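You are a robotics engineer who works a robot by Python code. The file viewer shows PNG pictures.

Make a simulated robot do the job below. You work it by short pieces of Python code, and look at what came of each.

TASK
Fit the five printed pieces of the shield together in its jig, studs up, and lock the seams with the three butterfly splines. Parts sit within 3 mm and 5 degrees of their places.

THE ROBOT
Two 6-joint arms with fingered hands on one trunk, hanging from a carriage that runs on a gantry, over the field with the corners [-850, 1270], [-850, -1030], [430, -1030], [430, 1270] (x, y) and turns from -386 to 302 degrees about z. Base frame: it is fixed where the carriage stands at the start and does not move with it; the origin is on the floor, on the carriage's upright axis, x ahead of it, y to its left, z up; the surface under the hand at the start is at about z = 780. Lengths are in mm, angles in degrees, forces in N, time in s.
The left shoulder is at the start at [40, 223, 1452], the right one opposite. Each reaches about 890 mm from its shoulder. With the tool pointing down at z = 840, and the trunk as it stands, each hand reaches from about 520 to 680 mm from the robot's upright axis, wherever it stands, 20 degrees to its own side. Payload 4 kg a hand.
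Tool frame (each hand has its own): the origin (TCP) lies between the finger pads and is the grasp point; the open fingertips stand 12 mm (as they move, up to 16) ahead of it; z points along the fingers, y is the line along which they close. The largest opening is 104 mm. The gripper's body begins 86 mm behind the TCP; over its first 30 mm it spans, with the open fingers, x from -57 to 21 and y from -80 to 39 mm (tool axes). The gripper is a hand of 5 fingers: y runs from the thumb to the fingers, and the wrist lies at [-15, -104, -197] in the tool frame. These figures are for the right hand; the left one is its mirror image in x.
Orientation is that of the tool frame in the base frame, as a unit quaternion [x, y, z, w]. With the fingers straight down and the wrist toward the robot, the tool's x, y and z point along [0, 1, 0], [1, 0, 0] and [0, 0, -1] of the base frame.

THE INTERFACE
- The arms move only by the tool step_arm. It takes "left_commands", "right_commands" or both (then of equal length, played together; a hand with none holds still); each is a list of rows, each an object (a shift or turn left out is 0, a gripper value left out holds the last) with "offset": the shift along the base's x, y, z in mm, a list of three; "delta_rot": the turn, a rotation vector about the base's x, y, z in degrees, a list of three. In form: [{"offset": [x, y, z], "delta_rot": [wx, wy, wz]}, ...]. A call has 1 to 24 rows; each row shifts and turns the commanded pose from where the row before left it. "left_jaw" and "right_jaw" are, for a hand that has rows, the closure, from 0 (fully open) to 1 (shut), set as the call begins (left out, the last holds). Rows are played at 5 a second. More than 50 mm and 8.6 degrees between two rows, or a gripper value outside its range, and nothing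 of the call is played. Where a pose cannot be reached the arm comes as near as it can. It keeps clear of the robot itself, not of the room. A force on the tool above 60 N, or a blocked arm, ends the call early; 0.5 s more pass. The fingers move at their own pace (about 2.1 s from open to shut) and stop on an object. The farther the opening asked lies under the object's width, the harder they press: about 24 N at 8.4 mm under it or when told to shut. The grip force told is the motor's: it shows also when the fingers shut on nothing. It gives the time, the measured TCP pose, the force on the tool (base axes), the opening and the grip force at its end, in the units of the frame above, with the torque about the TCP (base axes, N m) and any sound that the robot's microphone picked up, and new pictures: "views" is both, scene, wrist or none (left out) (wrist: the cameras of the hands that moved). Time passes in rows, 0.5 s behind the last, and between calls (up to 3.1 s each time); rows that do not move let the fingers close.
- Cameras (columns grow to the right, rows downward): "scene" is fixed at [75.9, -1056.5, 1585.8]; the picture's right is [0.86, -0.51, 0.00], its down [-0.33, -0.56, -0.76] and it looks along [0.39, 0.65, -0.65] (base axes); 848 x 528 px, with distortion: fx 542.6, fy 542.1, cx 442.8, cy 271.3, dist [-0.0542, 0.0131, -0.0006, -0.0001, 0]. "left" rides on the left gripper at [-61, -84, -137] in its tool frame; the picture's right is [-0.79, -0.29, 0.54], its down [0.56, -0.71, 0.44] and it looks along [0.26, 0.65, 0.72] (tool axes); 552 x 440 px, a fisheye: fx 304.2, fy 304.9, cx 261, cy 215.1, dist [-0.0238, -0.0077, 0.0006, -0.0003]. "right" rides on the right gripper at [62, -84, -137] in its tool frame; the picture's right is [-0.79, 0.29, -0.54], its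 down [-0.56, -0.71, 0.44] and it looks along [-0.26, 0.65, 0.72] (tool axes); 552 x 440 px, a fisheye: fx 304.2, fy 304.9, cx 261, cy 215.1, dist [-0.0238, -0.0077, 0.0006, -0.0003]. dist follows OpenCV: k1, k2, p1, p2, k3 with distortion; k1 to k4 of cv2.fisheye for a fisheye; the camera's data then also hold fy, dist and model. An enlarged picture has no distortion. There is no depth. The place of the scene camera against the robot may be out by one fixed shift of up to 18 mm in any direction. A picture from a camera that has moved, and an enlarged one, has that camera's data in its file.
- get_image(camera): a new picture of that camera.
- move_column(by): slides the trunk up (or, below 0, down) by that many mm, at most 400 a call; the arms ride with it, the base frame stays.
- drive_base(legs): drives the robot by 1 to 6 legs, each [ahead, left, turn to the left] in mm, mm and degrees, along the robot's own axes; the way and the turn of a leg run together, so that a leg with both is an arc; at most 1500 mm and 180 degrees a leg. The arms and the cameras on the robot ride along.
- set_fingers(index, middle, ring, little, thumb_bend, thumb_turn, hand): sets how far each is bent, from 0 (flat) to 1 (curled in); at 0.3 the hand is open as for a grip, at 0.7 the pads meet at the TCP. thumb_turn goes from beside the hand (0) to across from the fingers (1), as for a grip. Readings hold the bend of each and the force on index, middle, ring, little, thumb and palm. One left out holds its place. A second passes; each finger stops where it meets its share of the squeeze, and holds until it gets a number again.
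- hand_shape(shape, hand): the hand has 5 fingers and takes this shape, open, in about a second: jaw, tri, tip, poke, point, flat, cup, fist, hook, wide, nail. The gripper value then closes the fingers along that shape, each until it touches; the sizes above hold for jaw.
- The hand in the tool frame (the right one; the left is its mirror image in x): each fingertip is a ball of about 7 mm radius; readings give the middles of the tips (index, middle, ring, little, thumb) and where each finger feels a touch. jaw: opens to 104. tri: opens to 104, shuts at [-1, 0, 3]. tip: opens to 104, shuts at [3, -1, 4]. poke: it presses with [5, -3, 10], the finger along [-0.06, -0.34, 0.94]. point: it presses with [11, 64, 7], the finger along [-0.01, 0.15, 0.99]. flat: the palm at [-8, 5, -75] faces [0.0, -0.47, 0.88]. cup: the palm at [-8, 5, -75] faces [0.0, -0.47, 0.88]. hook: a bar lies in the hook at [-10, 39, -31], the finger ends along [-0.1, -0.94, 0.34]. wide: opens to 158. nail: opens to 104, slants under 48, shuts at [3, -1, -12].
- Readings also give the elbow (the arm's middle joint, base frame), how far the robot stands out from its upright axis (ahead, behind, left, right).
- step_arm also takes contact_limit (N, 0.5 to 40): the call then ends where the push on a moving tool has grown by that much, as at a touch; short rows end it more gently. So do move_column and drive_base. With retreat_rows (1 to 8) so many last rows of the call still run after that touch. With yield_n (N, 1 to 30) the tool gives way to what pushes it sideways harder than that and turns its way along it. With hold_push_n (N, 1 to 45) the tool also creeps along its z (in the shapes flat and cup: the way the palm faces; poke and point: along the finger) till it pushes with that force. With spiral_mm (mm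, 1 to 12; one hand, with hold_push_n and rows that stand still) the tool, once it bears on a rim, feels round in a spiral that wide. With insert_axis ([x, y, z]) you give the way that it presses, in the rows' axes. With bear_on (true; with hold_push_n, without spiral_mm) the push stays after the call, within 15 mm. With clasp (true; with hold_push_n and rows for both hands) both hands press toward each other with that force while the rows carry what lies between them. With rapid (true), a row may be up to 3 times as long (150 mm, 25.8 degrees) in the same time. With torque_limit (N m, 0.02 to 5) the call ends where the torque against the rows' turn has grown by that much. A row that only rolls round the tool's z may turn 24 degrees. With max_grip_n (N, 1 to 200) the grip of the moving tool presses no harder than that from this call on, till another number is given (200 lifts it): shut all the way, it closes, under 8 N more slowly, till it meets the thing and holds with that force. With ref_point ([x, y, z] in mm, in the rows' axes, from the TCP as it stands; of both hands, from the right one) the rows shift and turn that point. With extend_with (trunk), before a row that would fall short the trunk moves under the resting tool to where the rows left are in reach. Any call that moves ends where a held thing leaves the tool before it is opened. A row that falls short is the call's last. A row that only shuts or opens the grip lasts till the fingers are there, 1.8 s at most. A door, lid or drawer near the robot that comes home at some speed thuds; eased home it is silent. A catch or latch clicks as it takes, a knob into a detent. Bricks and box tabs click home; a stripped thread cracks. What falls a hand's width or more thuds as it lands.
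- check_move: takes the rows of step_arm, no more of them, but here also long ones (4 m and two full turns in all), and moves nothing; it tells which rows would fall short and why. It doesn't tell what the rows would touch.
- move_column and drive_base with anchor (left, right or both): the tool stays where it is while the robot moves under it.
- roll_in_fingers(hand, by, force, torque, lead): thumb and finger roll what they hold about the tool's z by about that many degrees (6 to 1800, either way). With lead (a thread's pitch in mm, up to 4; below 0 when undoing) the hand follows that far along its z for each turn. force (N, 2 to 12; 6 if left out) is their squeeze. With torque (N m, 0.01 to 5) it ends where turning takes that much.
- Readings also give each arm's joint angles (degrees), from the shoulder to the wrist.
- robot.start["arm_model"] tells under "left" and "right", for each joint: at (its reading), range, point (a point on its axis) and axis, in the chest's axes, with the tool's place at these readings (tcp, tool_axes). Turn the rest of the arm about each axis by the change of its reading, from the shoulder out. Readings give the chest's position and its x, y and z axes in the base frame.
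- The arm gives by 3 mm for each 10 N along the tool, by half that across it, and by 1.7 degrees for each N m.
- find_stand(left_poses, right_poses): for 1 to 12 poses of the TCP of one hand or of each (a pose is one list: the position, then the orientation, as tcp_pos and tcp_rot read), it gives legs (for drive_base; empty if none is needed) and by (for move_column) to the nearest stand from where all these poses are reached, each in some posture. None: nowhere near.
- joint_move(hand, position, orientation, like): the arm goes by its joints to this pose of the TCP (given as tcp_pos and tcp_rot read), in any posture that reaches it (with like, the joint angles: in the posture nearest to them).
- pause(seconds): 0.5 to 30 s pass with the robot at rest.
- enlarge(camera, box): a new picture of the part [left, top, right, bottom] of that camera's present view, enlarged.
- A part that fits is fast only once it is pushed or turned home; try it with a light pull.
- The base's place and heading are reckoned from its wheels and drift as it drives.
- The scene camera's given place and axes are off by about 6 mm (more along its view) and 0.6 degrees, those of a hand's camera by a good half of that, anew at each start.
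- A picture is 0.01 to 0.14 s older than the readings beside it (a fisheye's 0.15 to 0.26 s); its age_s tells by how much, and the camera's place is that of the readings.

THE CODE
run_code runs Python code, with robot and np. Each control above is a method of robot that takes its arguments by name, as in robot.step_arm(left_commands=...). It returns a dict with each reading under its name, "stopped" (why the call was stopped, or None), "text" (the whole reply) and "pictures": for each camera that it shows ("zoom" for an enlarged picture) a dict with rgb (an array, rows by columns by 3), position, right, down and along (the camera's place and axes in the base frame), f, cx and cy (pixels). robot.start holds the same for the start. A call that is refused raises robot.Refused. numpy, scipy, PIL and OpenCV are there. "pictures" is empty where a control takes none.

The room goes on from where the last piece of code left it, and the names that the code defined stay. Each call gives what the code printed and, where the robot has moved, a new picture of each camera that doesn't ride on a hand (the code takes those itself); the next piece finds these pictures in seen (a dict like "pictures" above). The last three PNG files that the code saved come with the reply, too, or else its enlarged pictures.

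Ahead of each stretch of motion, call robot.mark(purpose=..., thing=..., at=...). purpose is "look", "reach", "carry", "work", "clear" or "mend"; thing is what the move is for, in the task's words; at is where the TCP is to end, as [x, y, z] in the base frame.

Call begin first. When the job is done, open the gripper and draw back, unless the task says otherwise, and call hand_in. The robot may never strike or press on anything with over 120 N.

Request:
begin()

```text
The code runs in /workdir/runs/start0.
t: 0.0
left_tcp_pos: [592.1, 424.1, 1024.6]
left_tcp_rot: [0.707, 0.707, 0.0, 0.0]
left_contact_force: [-1.0, 0.5, -0.1]
left_wrist_torque: [0.03, 0.02, 0.02]
left_grip_width: 103.5
left_finger_force: 0.1
left_shape: jaw
left_bend: [0.3, 0.3, 0.3, 0.3, 0.3, 0.98]
left_finger forces: [0.1, 0.0, 0.0, 0.0, 0.1, 0.0]
left_fingertips: [[-11.7, 57.6, 3.0], [9.8, 59.1, 4.2], [30.8, 58.3, -0.2], [54.5, 54.6, -18.1], [-0.2, -58.9, 2.1]]
left_joint angles: [21.7, 22.1, 0.0, 83.4, 22.9, -68.6, -2.7]
left_elbow: [186.5, 350.4, 1165.8]
right_tcp_pos: [392.0, -486.1, 1023.1]
right_tcp_rot: [0.707, 0.707, 0.001, 0.0]
right_contact_force: [0.7, -0.6, 0.1]
right_wrist_torque: [-0.02, 0.05, -0.02]
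right_grip_width: 103.4
right_finger_force: 0.1
right_shape: jaw
right_bend: [0.3, 0.3, 0.3, 0.3, 0.3, 0.98]
right_finger forces: [0.0, 0.1, 0.0, 0.0, 0.0, 0.0]
right_fingertips: [[11.2, 58.2, 3.3], [-9.7, 58.4, 4.1], [-31.7, 59.5, 0.4], [-55.6, 55.3, -17.3], [-0.1, -59.6, 2.9]]
right_joint angles: [-37.9, 72.5, 0.0, 113.6, 28.4, -31.4, 47.2]
right_elbow: [-0.7, -552.0, 1352.6]
trunk travel left (down, up): [-625.0, 175.0]
robot x, y, heading: [0.2, -2.0, 0.1]
stands out: [668.0, 94.0, 487.0, 626.0]
chest position: [0.8, -0.9, 1451.8]
chest axes: [[1.0, 0.0, 0.0], [0.0, 1.0, 0.0], [0.0, 0.0, 1.0]]
at 0 s; pictures: scene
```

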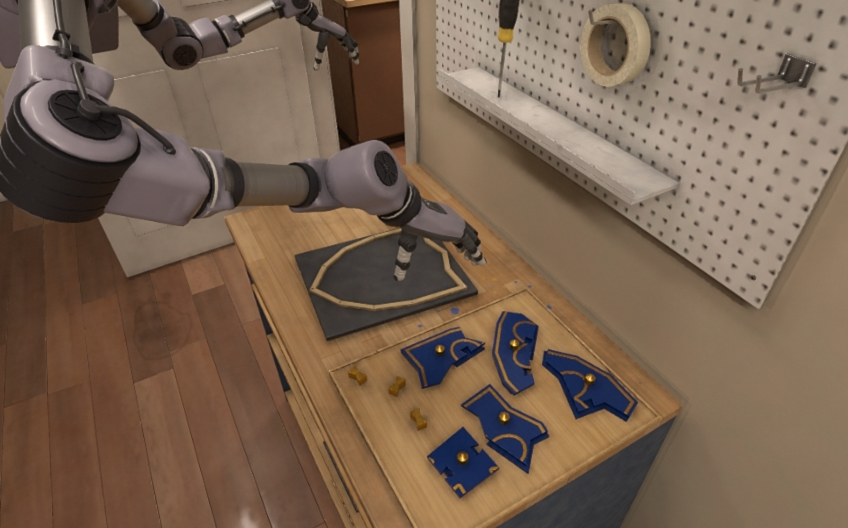

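```python
import numpy as np, cv2
from PIL import Image
print(robot.start.keys())
p=robot.start['pictures']['scene']
print({k:v for k,v in p.items() if k!='rgb'})
print(robot.start['arm_model'])
z1=robot.enlarge(camera='scene',box=[330,280,660,510])
z2=robot.enlarge(camera='scene',box=[280,210,500,350])
print({k:v for k,v in z1['pictures']['zoom'].items() if k!='rgb'}, z1['pictures']['zoom']['rgb'].shape)
print(z1['text'])
```

```text
dict_keys(['stopped', 'text', 't', 'left_tcp_pos', 'left_tcp_rot', 'left_contact_force', 'left_wrist_torque', 'left_grip_width', 'left_finger_force', 'left_shape', 'left_bend', 'left_finger forces', 'left_fingertips', 'left_joint angles', 'left_elbow', 'right_tcp_pos', 'right_tcp_rot', 'right_contact_force', 'right_wrist_torque', 'right_grip_width', 'right_finger_force', 'right_shape', 'right_bend', 'right_finger forces', 'right_fingertips', 'right_joint angles', 'right_elbow', 'trunk travel left (down, up)', 'robot x, y, heading', 'stands out', 'chest position', 'chest axes', 'pictures', 'arm_model'])
{'position': array([   75.9, -1056.5,  1585.8]), 'right': array([ 0.8587, -0.5125,  0.    ]), 'down': array([-0.3321, -0.5564, -0.7616]), 'along': array([ 0.3903,  0.654 , -0.648 ]), 'f': 542.6, 'cx': 442.8, 'cy': 271.3, 'fy': 542.1, 'dist': array([-0.0542,  0.0131, -0.0006, -0.0001,  0.    ]), 'model': 'radial', 'age_s': 0.12}
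{'left': {'at': [21.71, 22.09, 0.0, 83.39, 22.93, -68.59, -2.66], 'range': [[-66.0, 170.0], [-23.0, 147.0], [0.0, 0.0], [2.0, 144.0], [-164.0, 164.0], [-115.0, 115.0], [-172.0, 172.0]], 'point': [[40.0, 152.4, 0.0], [40.0, 223.0, 0.0], [75.4, 261.8, -88.9], [186.0, 352.4, -285.0], [288.2, 368.0, -285.7], [488.0, 439.6, -231.1], [521.1, 439.6, -275.0]], 'axis': [[0.0, -1.0, 0.0], [0.9291, 0.0, 0.3698], [0.0, 0.0, 0.0], [0.1391, -0.9266, -0.3495], [-0.9624, -0.0433, -0.2683], [0.0371, -0.9989, 0.0279], [-0.6019, 0.0, 0.7986]], 'slides': [False, False, False, False, False, False, False], 'tcp': [592.5, 424.6, -428.3], 'tool_axes': [[-0.0001, 1.0, 0.0], [1.0, 0.0001, 0.0001], [0.0001, 0.0, -1.0]]}, 'right': {'at': [-37.9, 72.46, 0.0, 113.65, 28.35, -31.42, 47.17], 'range': [[-66.0, 170.0], [-23.0, 147.0], [0.0, 0.0], [2.0, 144.0], [-164.0, 164.0], [-115.0, 115.0], [-172.0, 172.0]], 'point': [[40.0, -152.3, 0.0], [40.0, -223.0, 0.0], [20.9, -321.4, -24.5], [0.2, -551.1, -100.4], [83.4, -539.8, -160.6], [287.4, -502.0, -231.2], [320.6, -502.0, -275.1]], 'axis': [[0.0, -1.0, 0.0], [-0.7891, 0.0, 0.6143], [0.0, 0.0, 0.0], [0.5858, -0.3013, 0.7524], [0.797, 0.3825, -0.4674], [0.5853, -0.6799, 0.4417], [0.6026, 0.0002, -0.798]], 'slides': [False, False, False, False, False, False, False], 'tcp': [392.1, -486.9, -428.3], 'tool_axes': [[0.0, 1.0, 0.0003], [1.0, 0.0, 0.001], [0.001, 0.0003, -1.0]]}}
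{'position': array([   75.9, -1056.5,  1585.8]), 'right': array([ 0.8587, -0.5125,  0.    ]), 'down': array([-0.3321, -0.5564, -0.7616]), 'along': array([ 0.3903,  0.654 , -0.648 ]), 'f': 1216.6, 'cx': 303.8, 'cy': -19.6, 'age_s': 0.12} (527, 848, 3)
2.24 times; it has an f, cx and cy of its own
at 0 s; pictures: 002_zoom.png, 003_zoom.png
```

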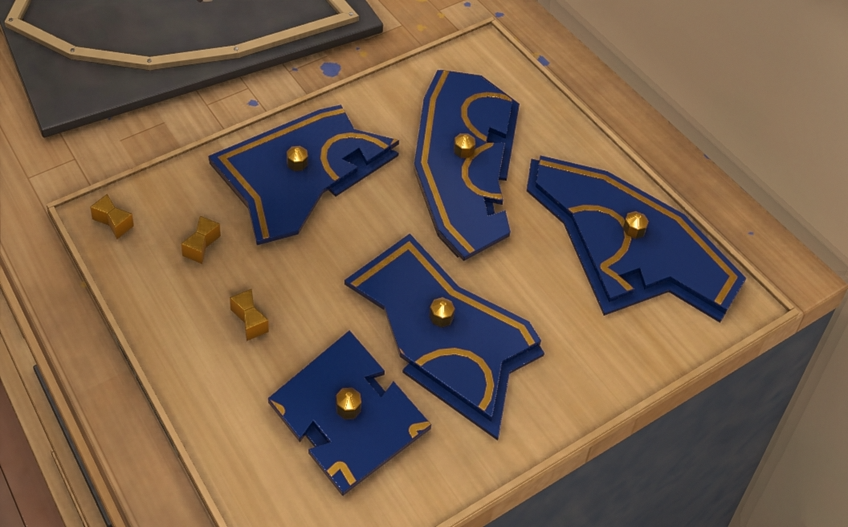

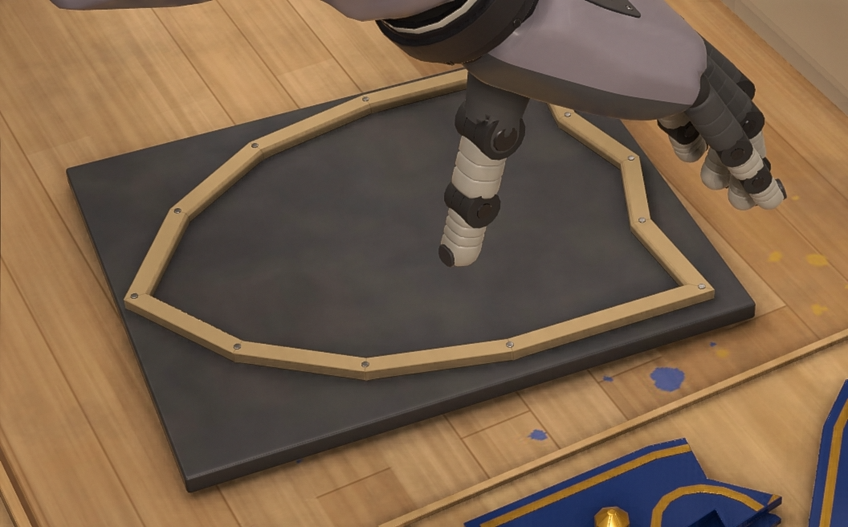

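```python
import pickle, os
def save(p,name):
    Image.fromarray(p['rgb']).save(name)
PICS={}
def grab(cam,name):
    r=robot.get_image(camera=cam)
    p=r['pictures'][cam]; PICS[name]=p; save(p,name+'.png'); return p
def zoom(cam,box,name):
    r=robot.enlarge(camera=cam,box=box)
    p=r['pictures']['zoom']; PICS[name]=p; save(p,name+'.png'); return p
PICS['scene0']=robot.start['pictures']['scene']
PICS['z1']=z1['pictures']['zoom']; PICS['z2']=z2['pictures']['zoom']
p=grab('right','r0'); print({k:v for k,v in p.items() if k!='rgb'})
p=grab('left','l0'); print({k:v for k,v in p.items() if k!='rgb'})
print(os.getcwd(), os.listdir('.'))
```

```text
{'position': array([ 307.3, -424.7, 1160.4]), 'right': array([ 0.2881, -0.7892,  0.5423]), 'down': array([-0.7058, -0.5578, -0.4367]), 'along': array([ 0.6472, -0.2569, -0.7178]), 'f': 304.2, 'cx': 261.0, 'cy': 215.1, 'fy': 304.9, 'dist': array([-0.0238, -0.0077,  0.0006, -0.0003]), 'model': 'fisheye', 'age_s': 0.168}
{'position': array([ 508.6,  364.4, 1159.6]), 'right': array([-0.2883, -0.7889, -0.5428]), 'down': array([-0.7052,  0.5583, -0.437 ]), 'along': array([ 0.6477,  0.2568, -0.7173]), 'f': 304.2, 'cx': 261.0, 'cy': 215.1, 'fy': 304.9, 'dist': array([-0.0238, -0.0077,  0.0006, -0.0003]), 'model': 'fisheye', 'age_s': 0.22}
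/workdir/runs/start0 ['now.json', '.link', '.new', '.mark', '.shown', 'l0.png', 'printed.txt', 'pics', 'r0.png']
at 0 s; pictures: r0.png, l0.png
```

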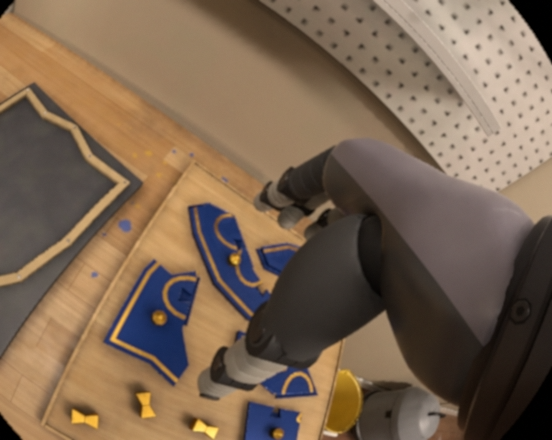

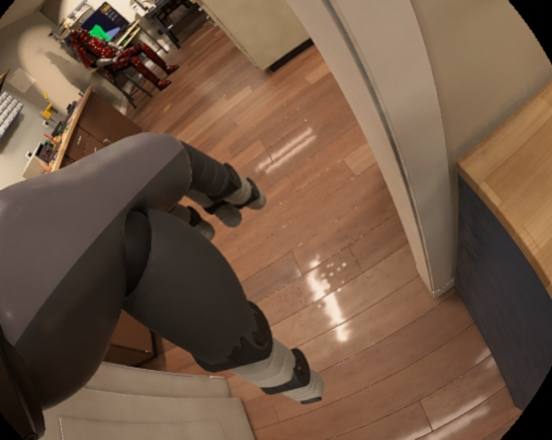

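```python
zoom('scene',[390,315,500,395],'sA')
zoom('scene',[465,300,575,400],'sB')
zoom('scene',[530,340,650,425],'sC')
```

```text
at 0 s; pictures: sA.png, sB.png, sC.png
```

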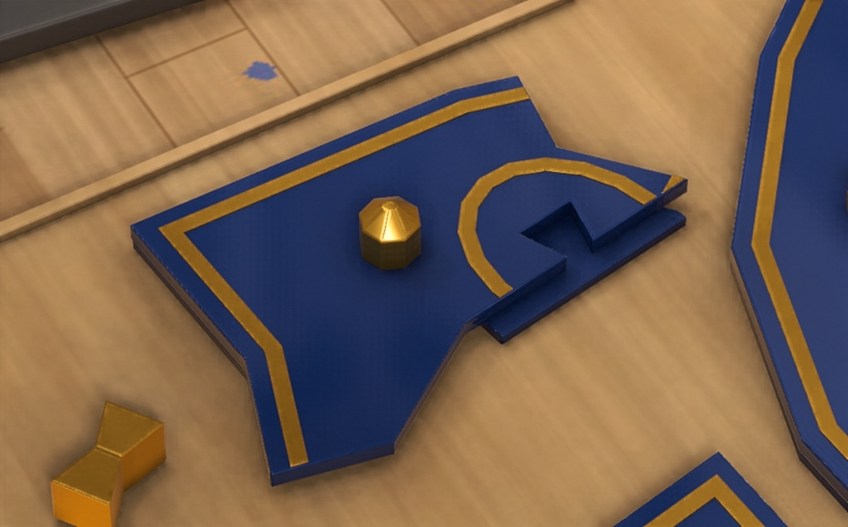

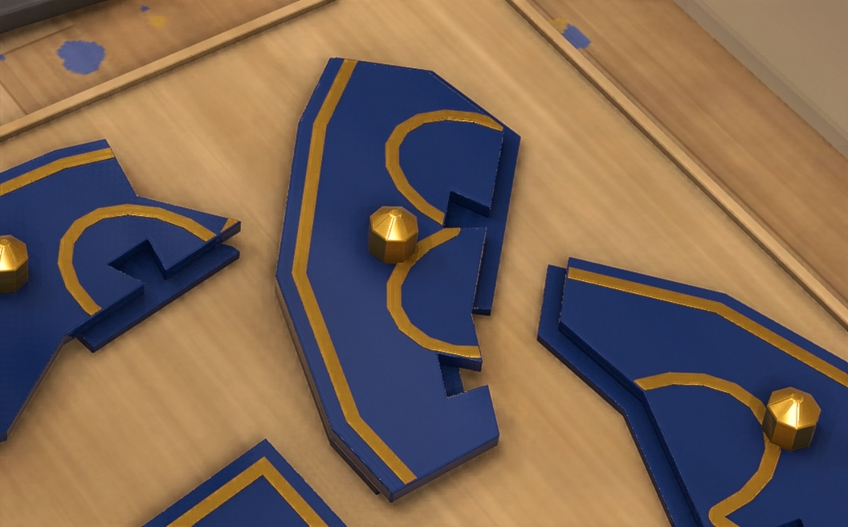

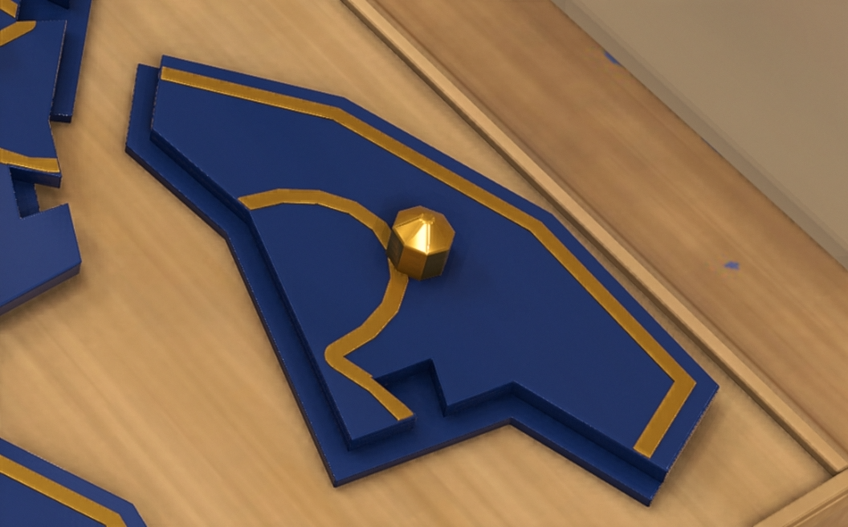

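```python
zoom('scene',[440,378,570,478],'sD')
zoom('scene',[410,420,520,502],'sE')
zoom('scene',[335,355,445,440],'sS')
```

```text
at 0 s; pictures: sD.png, sE.png, sS.png
```

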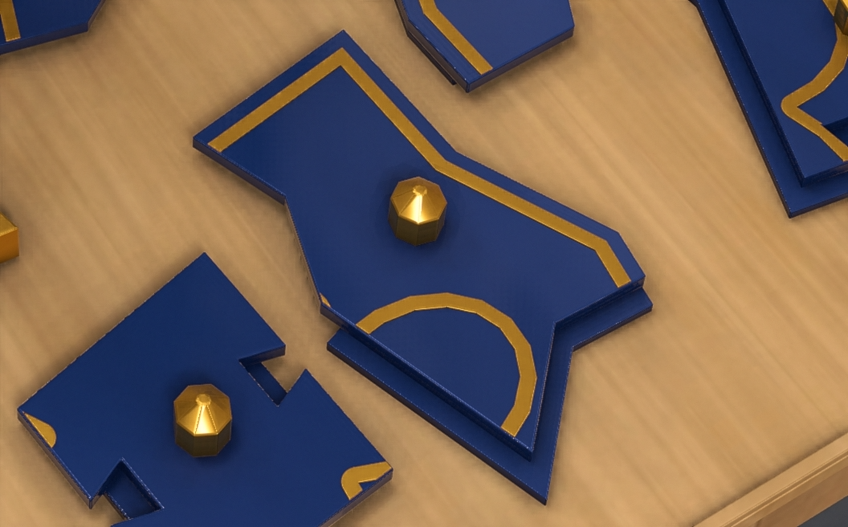

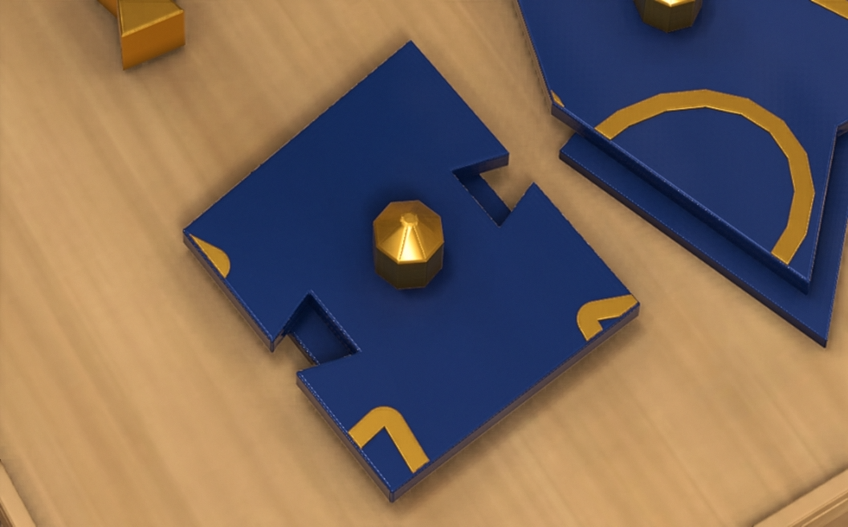

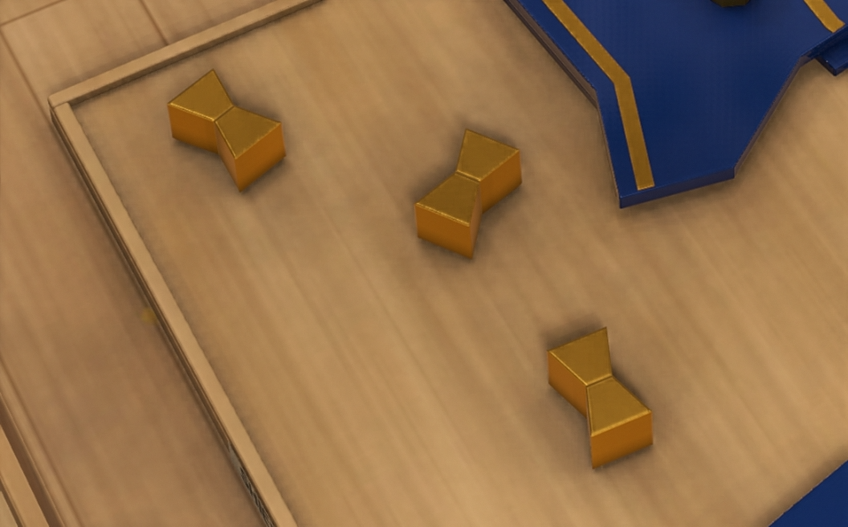

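```python
from scipy.spatial.transform import Rotation as Rot
def cam_R(p):
    R=np.array([p['right'],p['down'],p['along']],float)
    U,S,Vt=np.linalg.svd(R); return U@Vt
def project(p,X):
    X=np.asarray(X,float); sh=X.shape[:-1]
    Y=(X.reshape(-1,3)-p['position'])@cam_R(p).T
    f=p['f']; fy=p.get('fy',f)
    m=p.get('model',None)
    if m=='fisheye':
        r=np.hypot(Y[:,0],Y[:,1]); th=np.arctan2(r,Y[:,2]); k=p['dist']
        thd=th*(1+k[0]*th**2+k[1]*th**4+k[2]*th**6+k[3]*th**8)
        s=thd/np.maximum(r,1e-9); x=Y[:,0]*s; y=Y[:,1]*s
    else:
        x=Y[:,0]/Y[:,2]; y=Y[:,1]/Y[:,2]
        if m is not None and 'dist' in p:
            k1,k2,p1,p2,k3=p['dist']; r2=x*x+y*y; g=1+k1*r2+k2*r2**2+k3*r2**3
            x,y=x*g+2*p1*x*y+p2*(r2+2*x*x), y*g+p1*(r2+2*y*y)+2*p2*x*y
    return np.stack([f*x+p['cx'],fy*y+p['cy']],-1).reshape(sh+(2,))
def ray(p,uv):
    uv=np.asarray(uv,float).reshape(-1,2)
    f=p['f']; fy=p.get('fy',f); m=p.get('model',None)
    x=(uv[:,0]-p['cx'])/f; y=(uv[:,1]-p['cy'])/fy
    if m=='fisheye':
        thd=np.hypot(x,y); th=thd.copy(); k=p['dist']
        for _ in range(20): th=thd/(1+k[0]*th**2+k[1]*th**4+k[2]*th**6+k[3]*th**8)
        s=np.sin(th)/np.maximum(thd,1e-9); d=np.stack([x*s,y*s,np.cos(th)],-1)
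    else:
        if m is not None and 'dist' in p:
            K=np.eye(3); q=cv2.undistortPoints(np.stack([x,y],-1).reshape(-1,1,2),K,np.array(p['dist'])).reshape(-1,2); x,y=q[:,0],q[:,1]
        d=np.stack([x,y,np.ones_like(x)],-1); d/=np.linalg.norm(d,axis=1,keepdims=True)
    return d@cam_R(p)
def onplane(p,uv,z):
    d=ray(p,uv); t=(z-p['position'][2])/d[:,2]; return p['position']+d*t[:,None]
def tri(obs):
    A=np.zeros((3,3)); b=np.zeros(3)
    for p,uv in obs:
        d=ray(p,uv)[0]; M=np.eye(3)-np.outer(d,d); A+=M; b+=M@p['position']
    X=np.linalg.solve(A,b)
    return X,[np.linalg.norm(np.cross(X-p['position'],ray(p,uv)[0])) for p,uv in obs]
def topview(p,xr,yr,z,s=2.0):
    # up = +x, left = +y
    xs=xr[1]-np.arange(int((xr[1]-xr[0])*s))/s; ys=yr[1]-np.arange(int((yr[1]-yr[0])*s))/s
    X,Y=np.meshgrid(xs,ys,indexing='ij'); P=np.stack([X,Y,np.full_like(X,z)],-1)
    uv=project(p,P).astype(np.float32)
    return cv2.remap(p['rgb'],uv[...,0],uv[...,1],cv2.INTER_CUBIC)
s0=PICS['scene0']; r0=PICS['r0']
for a,b in [((440,348),(159,317)),((514,343),(235,258)),((462,456),(278,433)),((357,375),(85,418)),((397,385),(145,405)),((418,418),(205,429)),((478,291),(143,181)),((528,289),(193,162)),((329,372),(42,425))]:
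    print(tri([(s0,a),(r0,b)]))
Image.fromarray(topview(s0,(250,800),(-750,150),790,1.3)).save('top_s.png')
Image.fromarray(topview(r0,(250,800),(-750,150),790,1.3)).save('top_r.png')
```

```text
(array([ 404.29103215, -479.55354251,  830.70142299]), [np.float64(9.443590245134384), np.float64(9.443590245134512)])
(array([ 533.410866  , -536.37246998,  820.77906349]), [np.float64(9.839800611183389), np.float64(9.83980061118332)])
(array([ 326.5929496 , -682.38874745,  822.83151467]), [np.float64(6.741379274334839), np.float64(6.741379274334671)])
(array([ 254.29775338, -454.34143227,  827.31851489]), [np.float64(3.8235407618472723), np.float64(3.823540761847245)])
(array([ 302.92751921, -507.47616175,  823.95265581]), [np.float64(6.792647734047233), np.float64(6.7926477340471765)])
(array([ 302.90561107, -583.70097048,  820.06073219]), [np.float64(6.515728595274215), np.float64(6.515728595274399)])
(array([ 564.02979043, -369.53796786,  806.15378832]), [np.float64(10.625840426387905), np.float64(10.625840426387835)])
(array([ 666.71197354, -410.48477271,  791.47833431]), [np.float64(13.306407232622183), np.float64(13.30640723262218)])
(array([ 216.56481684, -416.72317897,  820.00151046]), [np.float64(2.8259698340639927), np.float64(2.8259698340640003)])
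at 0 s; pictures: top_s.png, top_r.png
```

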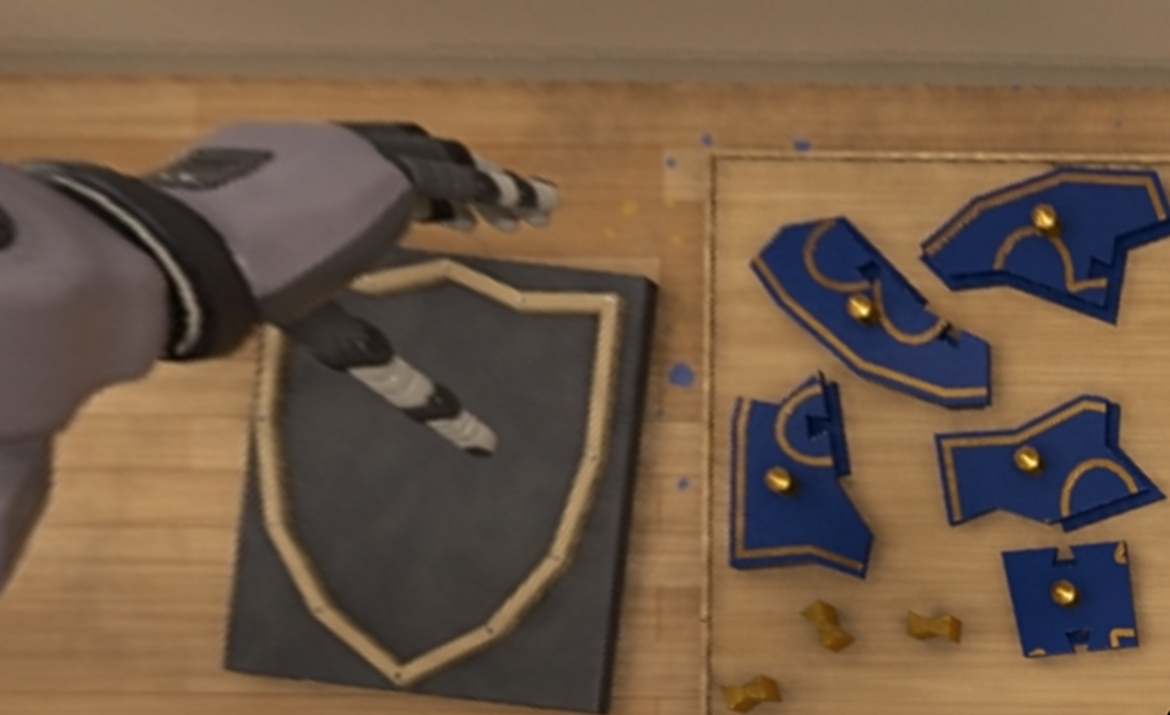

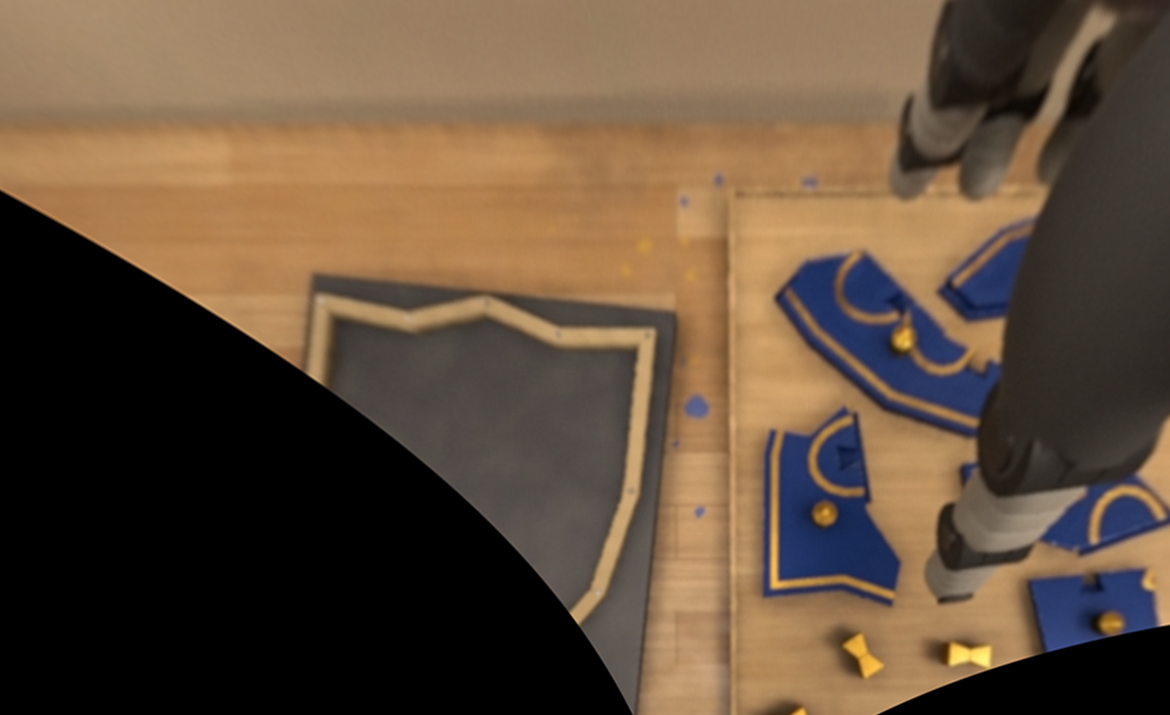

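```python
for n,b in [('r0A',[95,250,225,390]),('r0B',[175,190,305,320]),('r0S',[55,375,235,440]),('r0J',[0,70,160,300])]:
    p=zoom('right',b,n); print(n,p['rgb'].shape,{k:v for k,v in p.items() if k!='rgb'})
```

```text
r0A (552, 552, 3) {'position': array([ 307.3, -424.7, 1160.4]), 'right': array([ 0.2881, -0.7892,  0.5423]), 'down': array([-0.7058, -0.5578, -0.4367]), 'along': array([ 0.6472, -0.2569, -0.7178]), 'f': 862.2, 'cx': 637.3, 'cy': -100.0, 'age_s': 0.168}
r0B (552, 552, 3) {'position': array([ 307.3, -424.7, 1160.4]), 'right': array([ 0.2881, -0.7892,  0.5423]), 'down': array([-0.7058, -0.5578, -0.4367]), 'along': array([ 0.6472, -0.2569, -0.7178]), 'f': 1207.7, 'cx': 367.8, 'cy': 103.1, 'age_s': 0.168}
r0S (552, 552, 3) {'position': array([ 307.3, -424.7, 1160.4]), 'right': array([ 0.2881, -0.7892,  0.5423]), 'down': array([-0.7058, -0.5578, -0.4367]), 'along': array([ 0.6472, -0.2569, -0.7178]), 'f': 526.9, 'cx': 602.2, 'cy': -206.5, 'age_s': 0.168}
r0J (552, 552, 3) {'position': array([ 307.3, -424.7, 1160.4]), 'right': array([ 0.2881, -0.7892,  0.5423]), 'down': array([-0.7058, -0.5578, -0.4367]), 'along': array([ 0.6472, -0.2569, -0.7178]), 'f': 464.1, 'cx': 682.2, 'cy': 361.2, 'age_s': 0.168}
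at 0 s; pictures: r0B.png, r0S.png, r0J.png
```

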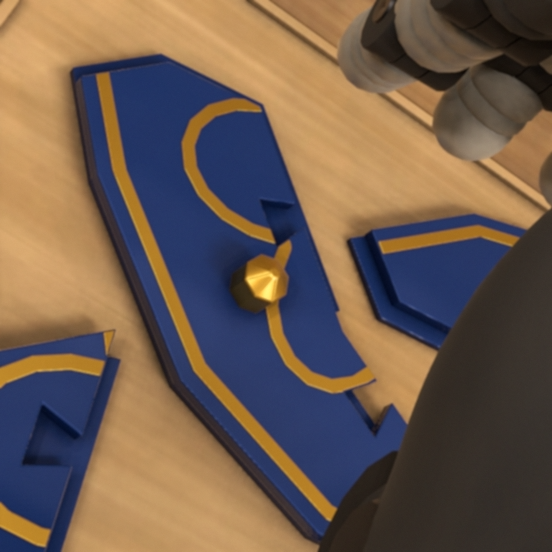

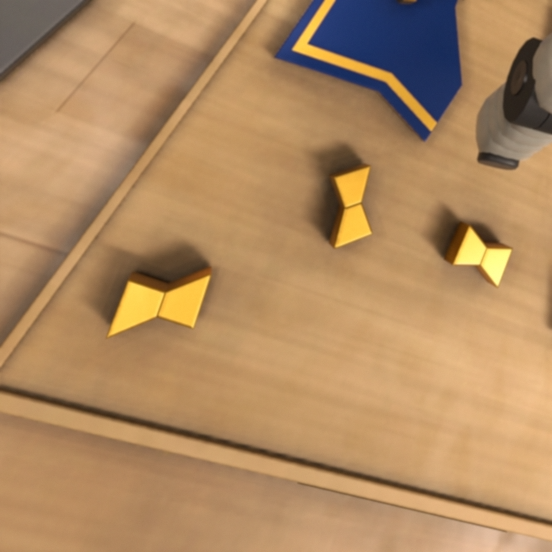

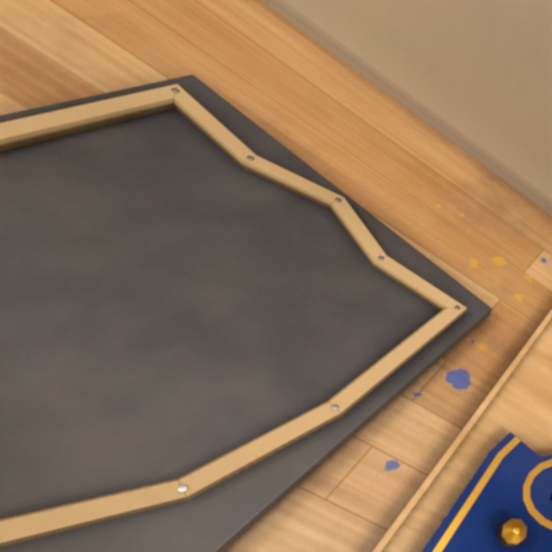

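```python
import time
def tiles(cam,box,w,h,ov=0.15):
    l,t,r,b=box; W,H=(848,528) if cam=='scene' else (552,440)
    nx=max(1,int(np.ceil((r-l-w)/(w*(1-ov))))+1); ny=max(1,int(np.ceil((b-t-h)/(h*(1-ov))))+1)
    out=[]
    for y in np.linspace(t,max(t,b-h),ny):
        for x in np.linspace(l,max(l,r-w),nx):
            try:
                out.append(robot.enlarge(camera=cam,box=[int(x),int(y),int(min(W,x+w)),int(min(H,y+h))])['pictures']['zoom'])
            except robot.Refused as e: print('refused',x,y,e)
    return out
def sample(ts,P,fix=None):
    out=np.zeros(P.shape[:-1]+(3,),np.float32); wt=np.zeros(P.shape[:-1],np.float32)
    for p in ts:
        if fix is not None: p=fix(p)
        uv=project(p,P).astype(np.float32); H,W=p['rgb'].shape[:2]
        front=((P-p['position'])@cam_R(p)[2])>0
        w=np.minimum(np.minimum(uv[...,0],W-1-uv[...,0]),np.minimum(uv[...,1],H-1-uv[...,1])); w=np.clip(w,0,30)*front*p['f']/1000
        if w.max()<=0: continue
        im=cv2.remap(p['rgb'],uv[...,0],uv[...,1],cv2.INTER_CUBIC).astype(np.float32)
        out+=im*w[...,None]; wt+=w
    return (out/np.maximum(wt,1e-6)[...,None]).clip(0,255).astype(np.uint8)
def grid(xr,yr,z,s):
    xs=xr[1]-np.arange(int((xr[1]-xr[0])*s))/s; ys=yr[1]-np.arange(int((yr[1]-yr[0])*s))/s
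    X,Y=np.meshgrid(xs,ys,indexing='ij'); return np.stack([X,Y,np.full_like(X,z)],-1)
def mosaic(ts,xr,yr,z,s=2.0,fix=None): return sample(ts,grid(xr,yr,z,s),fix)
t=time.time()
TS0=tiles('scene',[270,200,700,528],141,88)
TR0=tiles('right',[0,70,345,440],92,92)
print(len(TS0),len(TR0),time.time()-t)
Image.fromarray(mosaic(TS0,(200,720),(-800,-350),795,2.4)).save('top_s.png')
Image.fromarray(mosaic(TR0,(200,720),(-800,-350),795,2.4)).save('top_r.png')
```

```text
20 25 71.57771563529968
at 0 s; pictures: top_s.png, top_r.png
```

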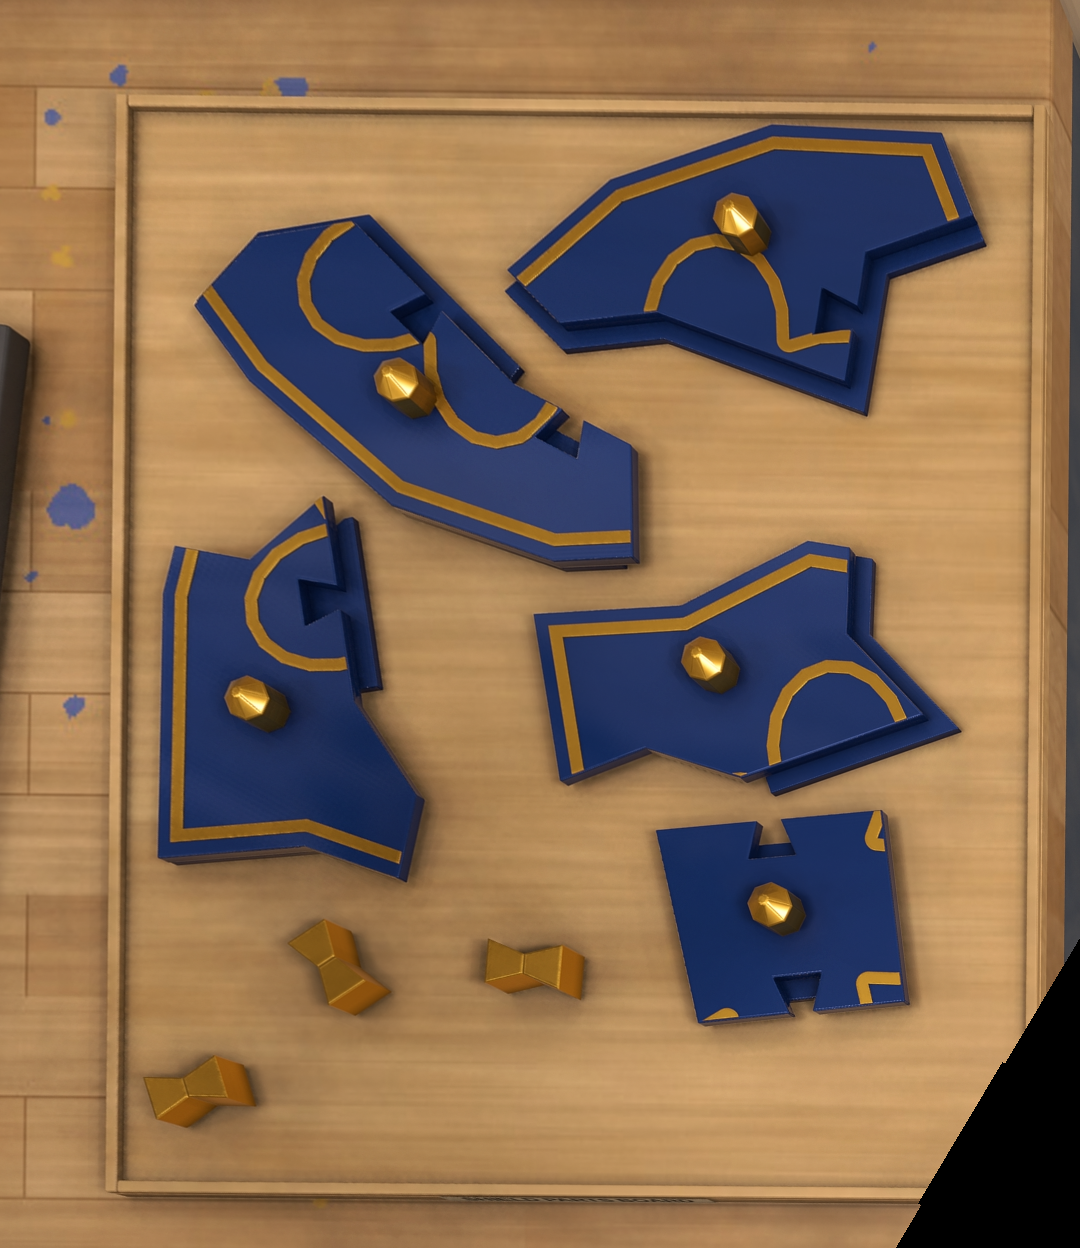

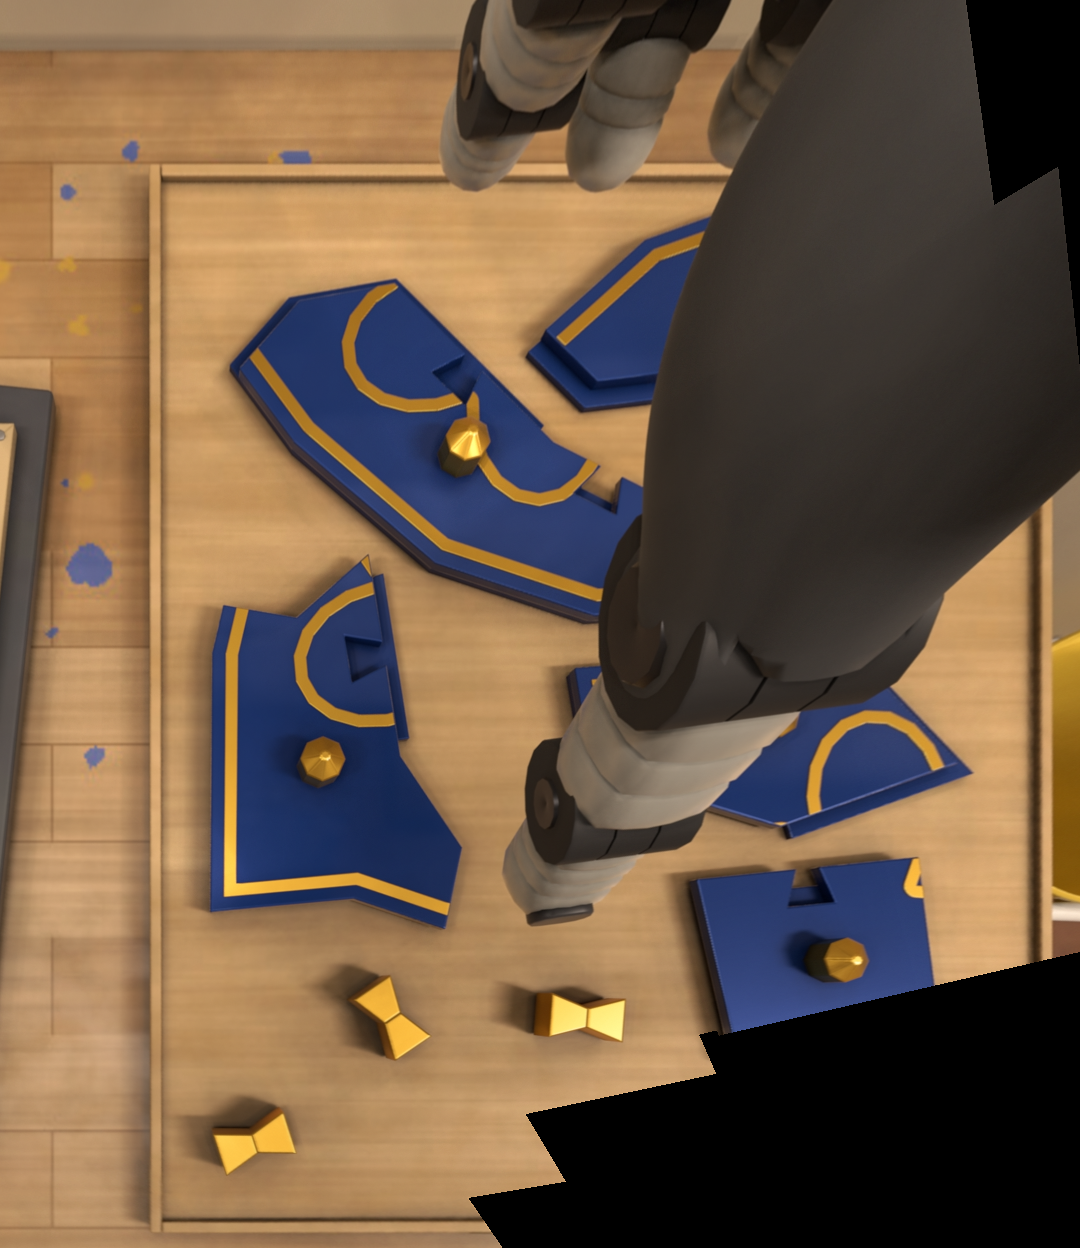

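```python
Image.fromarray(mosaic(TS0,(200,660),(-400,0),795,2.6)).save('top_s.png')
Image.fromarray(mosaic(TR0,(200,660),(-400,0),795,2.6)).save('top_r.png')
pickle.dump((PICS,TS0,TR0),open('data0.pkl','wb'))
```

```text
at 0 s; pictures: top_s.png, top_r.png
```

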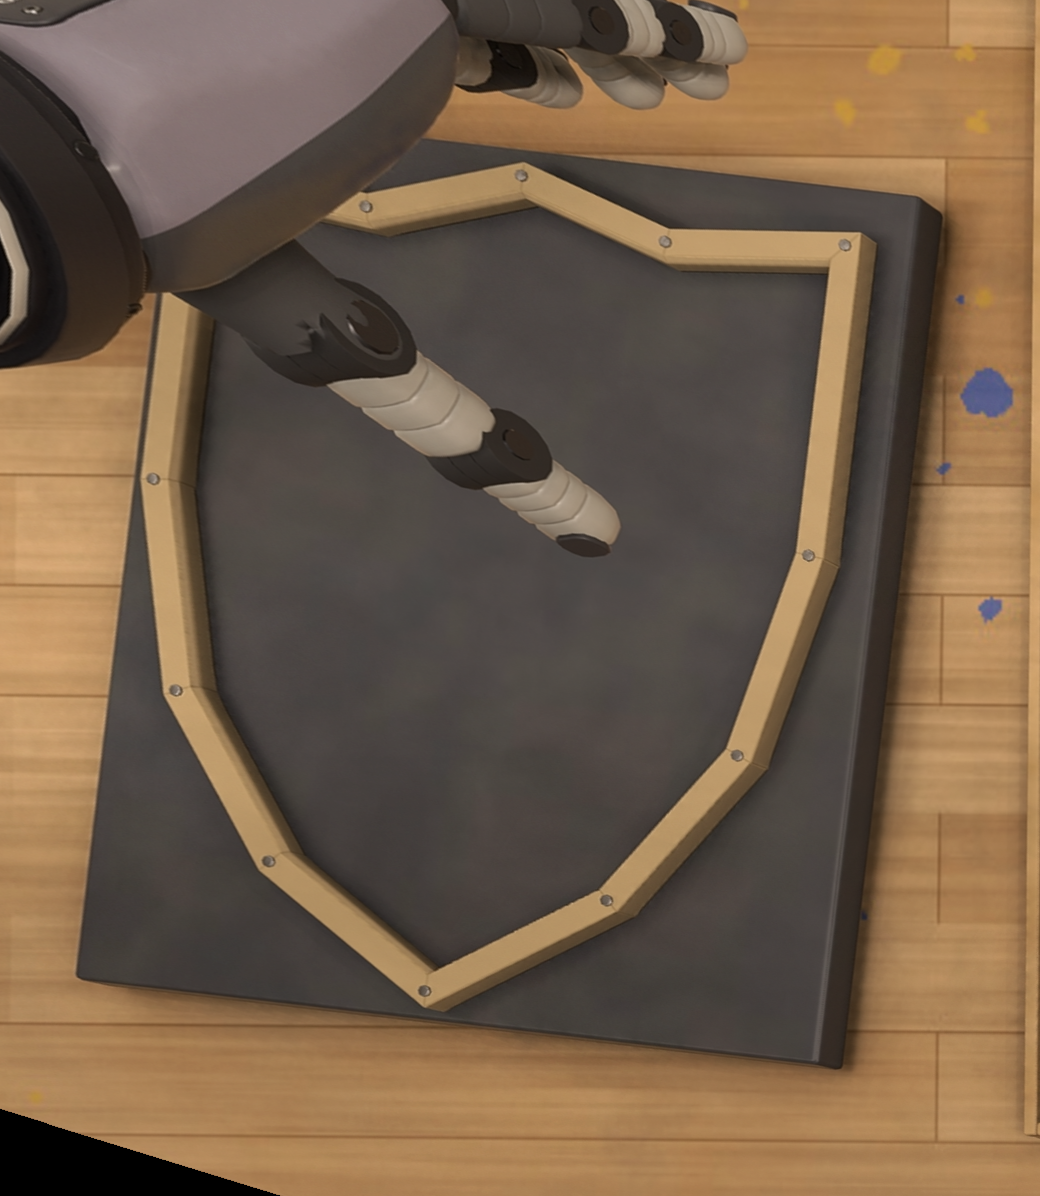

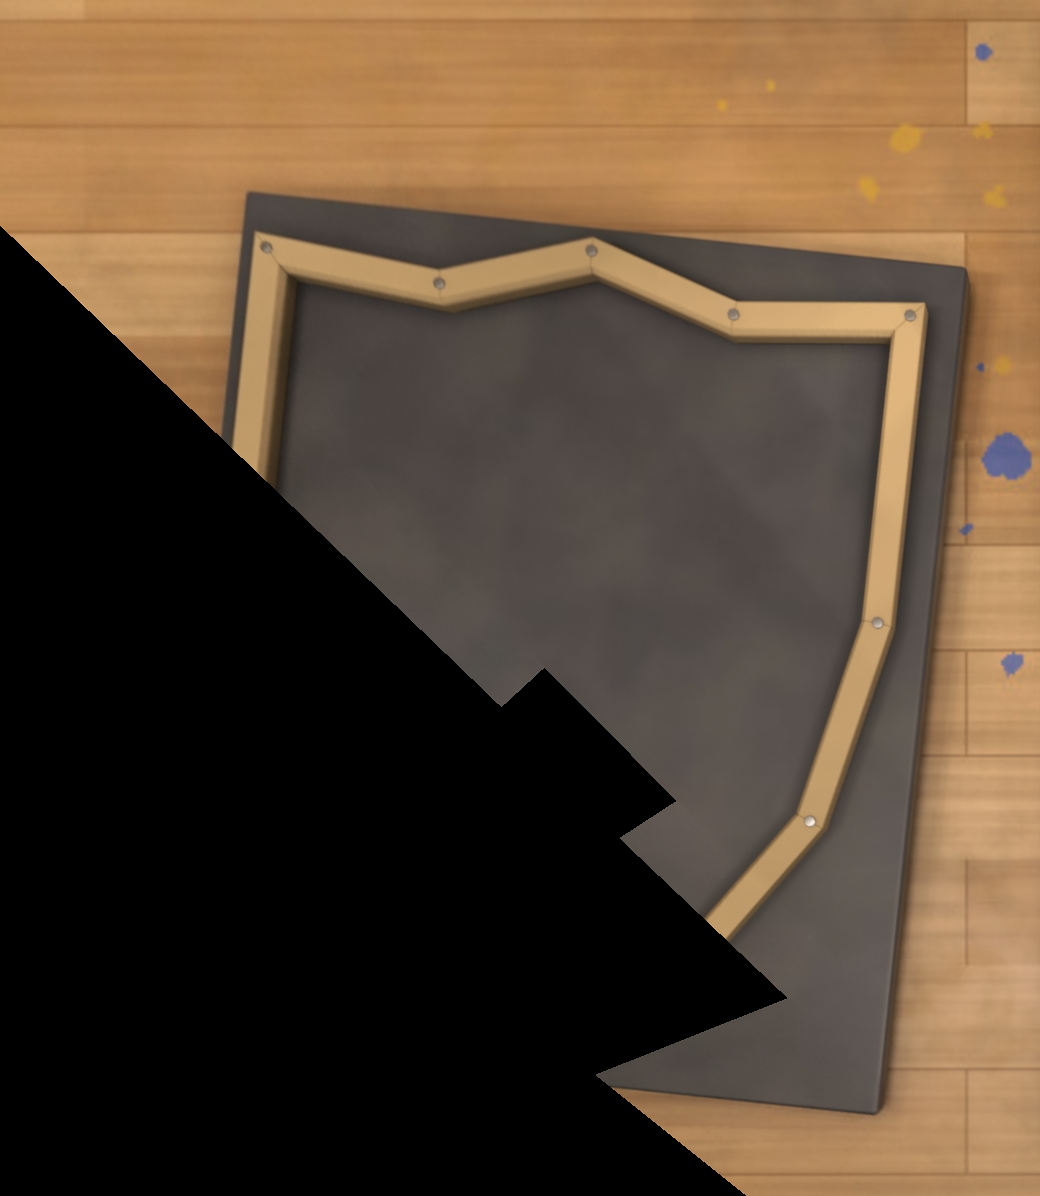

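```python
from scipy.optimize import least_squares
AM=robot.start['arm_model']
JI=[0,1,3,4,5,6]
def rod(a,t):
    K=np.array([[0,-a[2],a[1]],[a[2],0,-a[0]],[-a[1],a[0],0]]); return np.eye(3)+np.sin(t)*K+(1-np.cos(t))*K@K
def fk(hand,q6,pts=False):
    m=AM[hand]; R=np.eye(3); t=np.zeros(3); P=[];A=[]
    for j,q in zip(JI,q6):
        a=np.array(m['axis'][j]); a=a/np.linalg.norm(a); p=np.array(m['point'][j])
        P.append(R@p+t); A.append(R@a)
        Rj=rod(a,np.radians(q-m['at'][j])); t=t+R@(p-Rj@p); R=R@Rj
    pos=R@np.array(m['tcp'])+t; Rt=R@np.array(m['tool_axes']).T
    return (pos,Rt,np.array(P),np.array(A)) if pts else (pos,Rt)
def ik(hand,pos,Rt,q0,it=40):
    m=AM[hand]; rg=np.array([m['range'][j] for j in JI]); q=np.array(q0,float)
    for _ in range(it):
        p,R,P,A=fk(hand,q,True)
        e=np.r_[pos-p,200*Rot.from_matrix(Rt@R.T).as_rotvec()]
        if np.linalg.norm(e)<0.02: break
        J=np.vstack([np.cross(A,p-P).T,200*A.T])
        dq=np.degrees(np.linalg.solve(J.T@J+25*np.eye(6),J.T@e)); dq*=min(1,20/max(1e-9,np.abs(dq).max()))
        q=np.clip(q+dq,rg[:,0],rg[:,1])
    return q,np.linalg.norm(e),np.min(np.minimum(q-rg[:,0],rg[:,1]-q))
R0=np.array([[0,1,0],[1,0,0],[0,0,-1]],float).T
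def Rz(d): return Rot.from_euler('z',d,degrees=True).as_matrix()
def Ryaw(d): return Rz(d)@R0
qR0=[AM['right']['at'][j] for j in JI]; qL0=[AM['left']['at'][j] for j in JI]
print(fk('right',qR0))
def yawrange(hand,rel,q0):
    q,e,m=ik(hand,np.array(rel,float),Ryaw(0),q0,80)
    res={}
    for sg in (1,-1):
        qq=q.copy()
        for y in range(0,200*sg,10*sg):
            qq,e,m=ik(hand,np.array(rel,float),Ryaw(y),qq)
            res[y]=(e<0.5 and m>2)
    return ''.join('#' if res[y] else '.' for y in sorted(res))
print(' '*30+''.join('|' if y%90==0 else ' ' for y in range(-190,200,10)))
for cz in (1452,1350,1250):
    for nm,P in [('C',(595,-680)),('B',(525,-540)),('A',(400,-485)),('D',(420,-670)),('E',(320,-690)),('S1',(250,-455)),('jigC',(350,-250)),('jigB',(380,-140)),('jigD',(510,-160)),('jigA',(490,-290)),('jigE',(440,-220))]:
        print('%5d %5s %-18s'%(cz,nm,P),yawrange('right',[P[0],P[1],810-cz],qR0))
```

```text
(array([ 392.1, -486.9, -428.3]), array([[ 0.e+00,  1.e+00,  1.e-03],
       [ 1.e+00,  0.e+00,  3.e-04],
       [ 3.e-04,  1.e-03, -1.e+00]]))
                               |        |        |        |        | 
 1452     C (595, -680)        .......................................
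 1452     B (525, -540)        ..................#....................
 1452     A (400, -485)        ....#######################............
 1452     D (420, -670)        ...............##......................
 1452     E (320, -690)        ........###########....................
 1452    S1 (250, -455)        ..##################################...
 1452  jigC (350, -250)        ...##################################..
 1452  jigB (380, -140)        ....#.............####################.
 1452  jigD (510, -160)        ...........##################..........
 1452  jigA (490, -290)        ........####################...........
 1452  jigE (440, -220)        .....############################......
 1350     C (595, -680)        .......................................
 1350     B (525, -540)        ........###############................
 1350     A (400, -485)        ....#############################......
 1350     D (420, -670)        .......###############.................
 1350     E (320, -690)        ...####################................
 1350    S1 (250, -455)        ......############################.....
 1350  jigC (350, -250)        ......#########################........
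 1350  jigB (380, -140)        .....................##########........
 1350  jigD (510, -160)        .....###.........#################.....
 1350  jigA (490, -290)        ...#################################...
 1350  jigE (440, -220)        ......##########################.......
 1250     C (595, -680)        .......................................
 1250     B (525, -540)        .....#####################.............
 1250     A (400, -485)        ........######################.........
 1250     D (420, -670)        .......................................
 1250     E (320, -690)        ....................#..................
 1250    S1 (250, -455)        .........######..............######....
 1250  jigC (350, -250)        .................#############.........
 1250  jigB (380, -140)        .......................#####...........
 1250  jigD (510, -160)        ....................##########.........
 1250  jigA (490, -290)        ........######################.........
 1250  jigE (440, -220)        .................############..........
at 0 s; pictures: none, as the robot has not moved
```

```python
def px2w(c,r,xr,yr,s,z): return np.array([xr[1]-r/s,yr[1]-c/s,z])
T1=lambda c,r: px2w(c,r,(200,720),(-800,-350),2.4,795)
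T2=lambda c,r: px2w(c,r,(200,660),(-400,0),2.6,795)
def camdir(p,X):
    d=cam_R(p)@(np.asarray(X)-p['position']); return d/np.linalg.norm(d)
pairs=[]
for g,T,L in [('table',T1,[((119,74),(130,150)),((52,116),(68,192)),((71,505),(89,564)),((74,705),(94,756)),((31,577),(52,632)),((46,420),(65,483)),((62,257),(79,326)),((51,192),(67,265))]),
              ('top',T1,[((177,835),(230,889)),((307,826),(358,880)),((398,487),(445,545)),((262,365),(311,426)),((613,195),(657,256)),((418,795),(461,847)),((657,830),(699,881)),((881,811),(919,858)),((322,497),(368,555))]),
              ('rim',T2,[((366,206),(439,283)),((521,175),(591,251)),((665,241),(733,314)),((845,245),(910,315)),((808,555),(877,622)),((737,755),(810,821))]),
              ('stud',T1,[((243,688),(325,757)),((393,373),(471,429)),((768,901),(857,960))]),
              ('spl',T1,[((187,1087),(255,1139)),((326,962),(393,1017)),((524,964),(587,1017))])]:
    for a,b in L: pairs.append((g,camdir(TS0[0],T(*a)),camdir(TR0[0],T(*b))))
# fingertips in the scene camera
zoom('scene',[375,215,516,303],'sF'); zoom('scene',[280,10,421,98],'sFL')
st=robot.start
def tipsW(rd,h):
    R=Rot.from_quat(rd[h+'_tcp_rot']).as_matrix(); return np.array(rd[h+'_fingertips'])@R.T+np.array(rd[h+'_tcp_pos'])
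def drawballs(p,Xs,name,r=7):
    im=p['rgb'].copy()
    for X in Xs:
        uv=project(p,X); rr=p['f']*r/((X-p['position'])@cam_R(p)[2])
        cv2.circle(im,(int(uv[0]*16),int(uv[1]*16)),int(rr*16),(0,255,0),1,cv2.LINE_AA,4)
    Image.fromarray(im).save(name)
drawballs(PICS['sF'],tipsW(st,'right'),'a.png'); drawballs(PICS['sFL'],tipsW(st,'left'),'b.png')
zoom('right',[170,170,400,400],'r0F'); drawballs(PICS['r0F'],tipsW(st,'right'),'c.png')
```

```text
at 0 s; pictures: b.png, r0F.png, c.png
```

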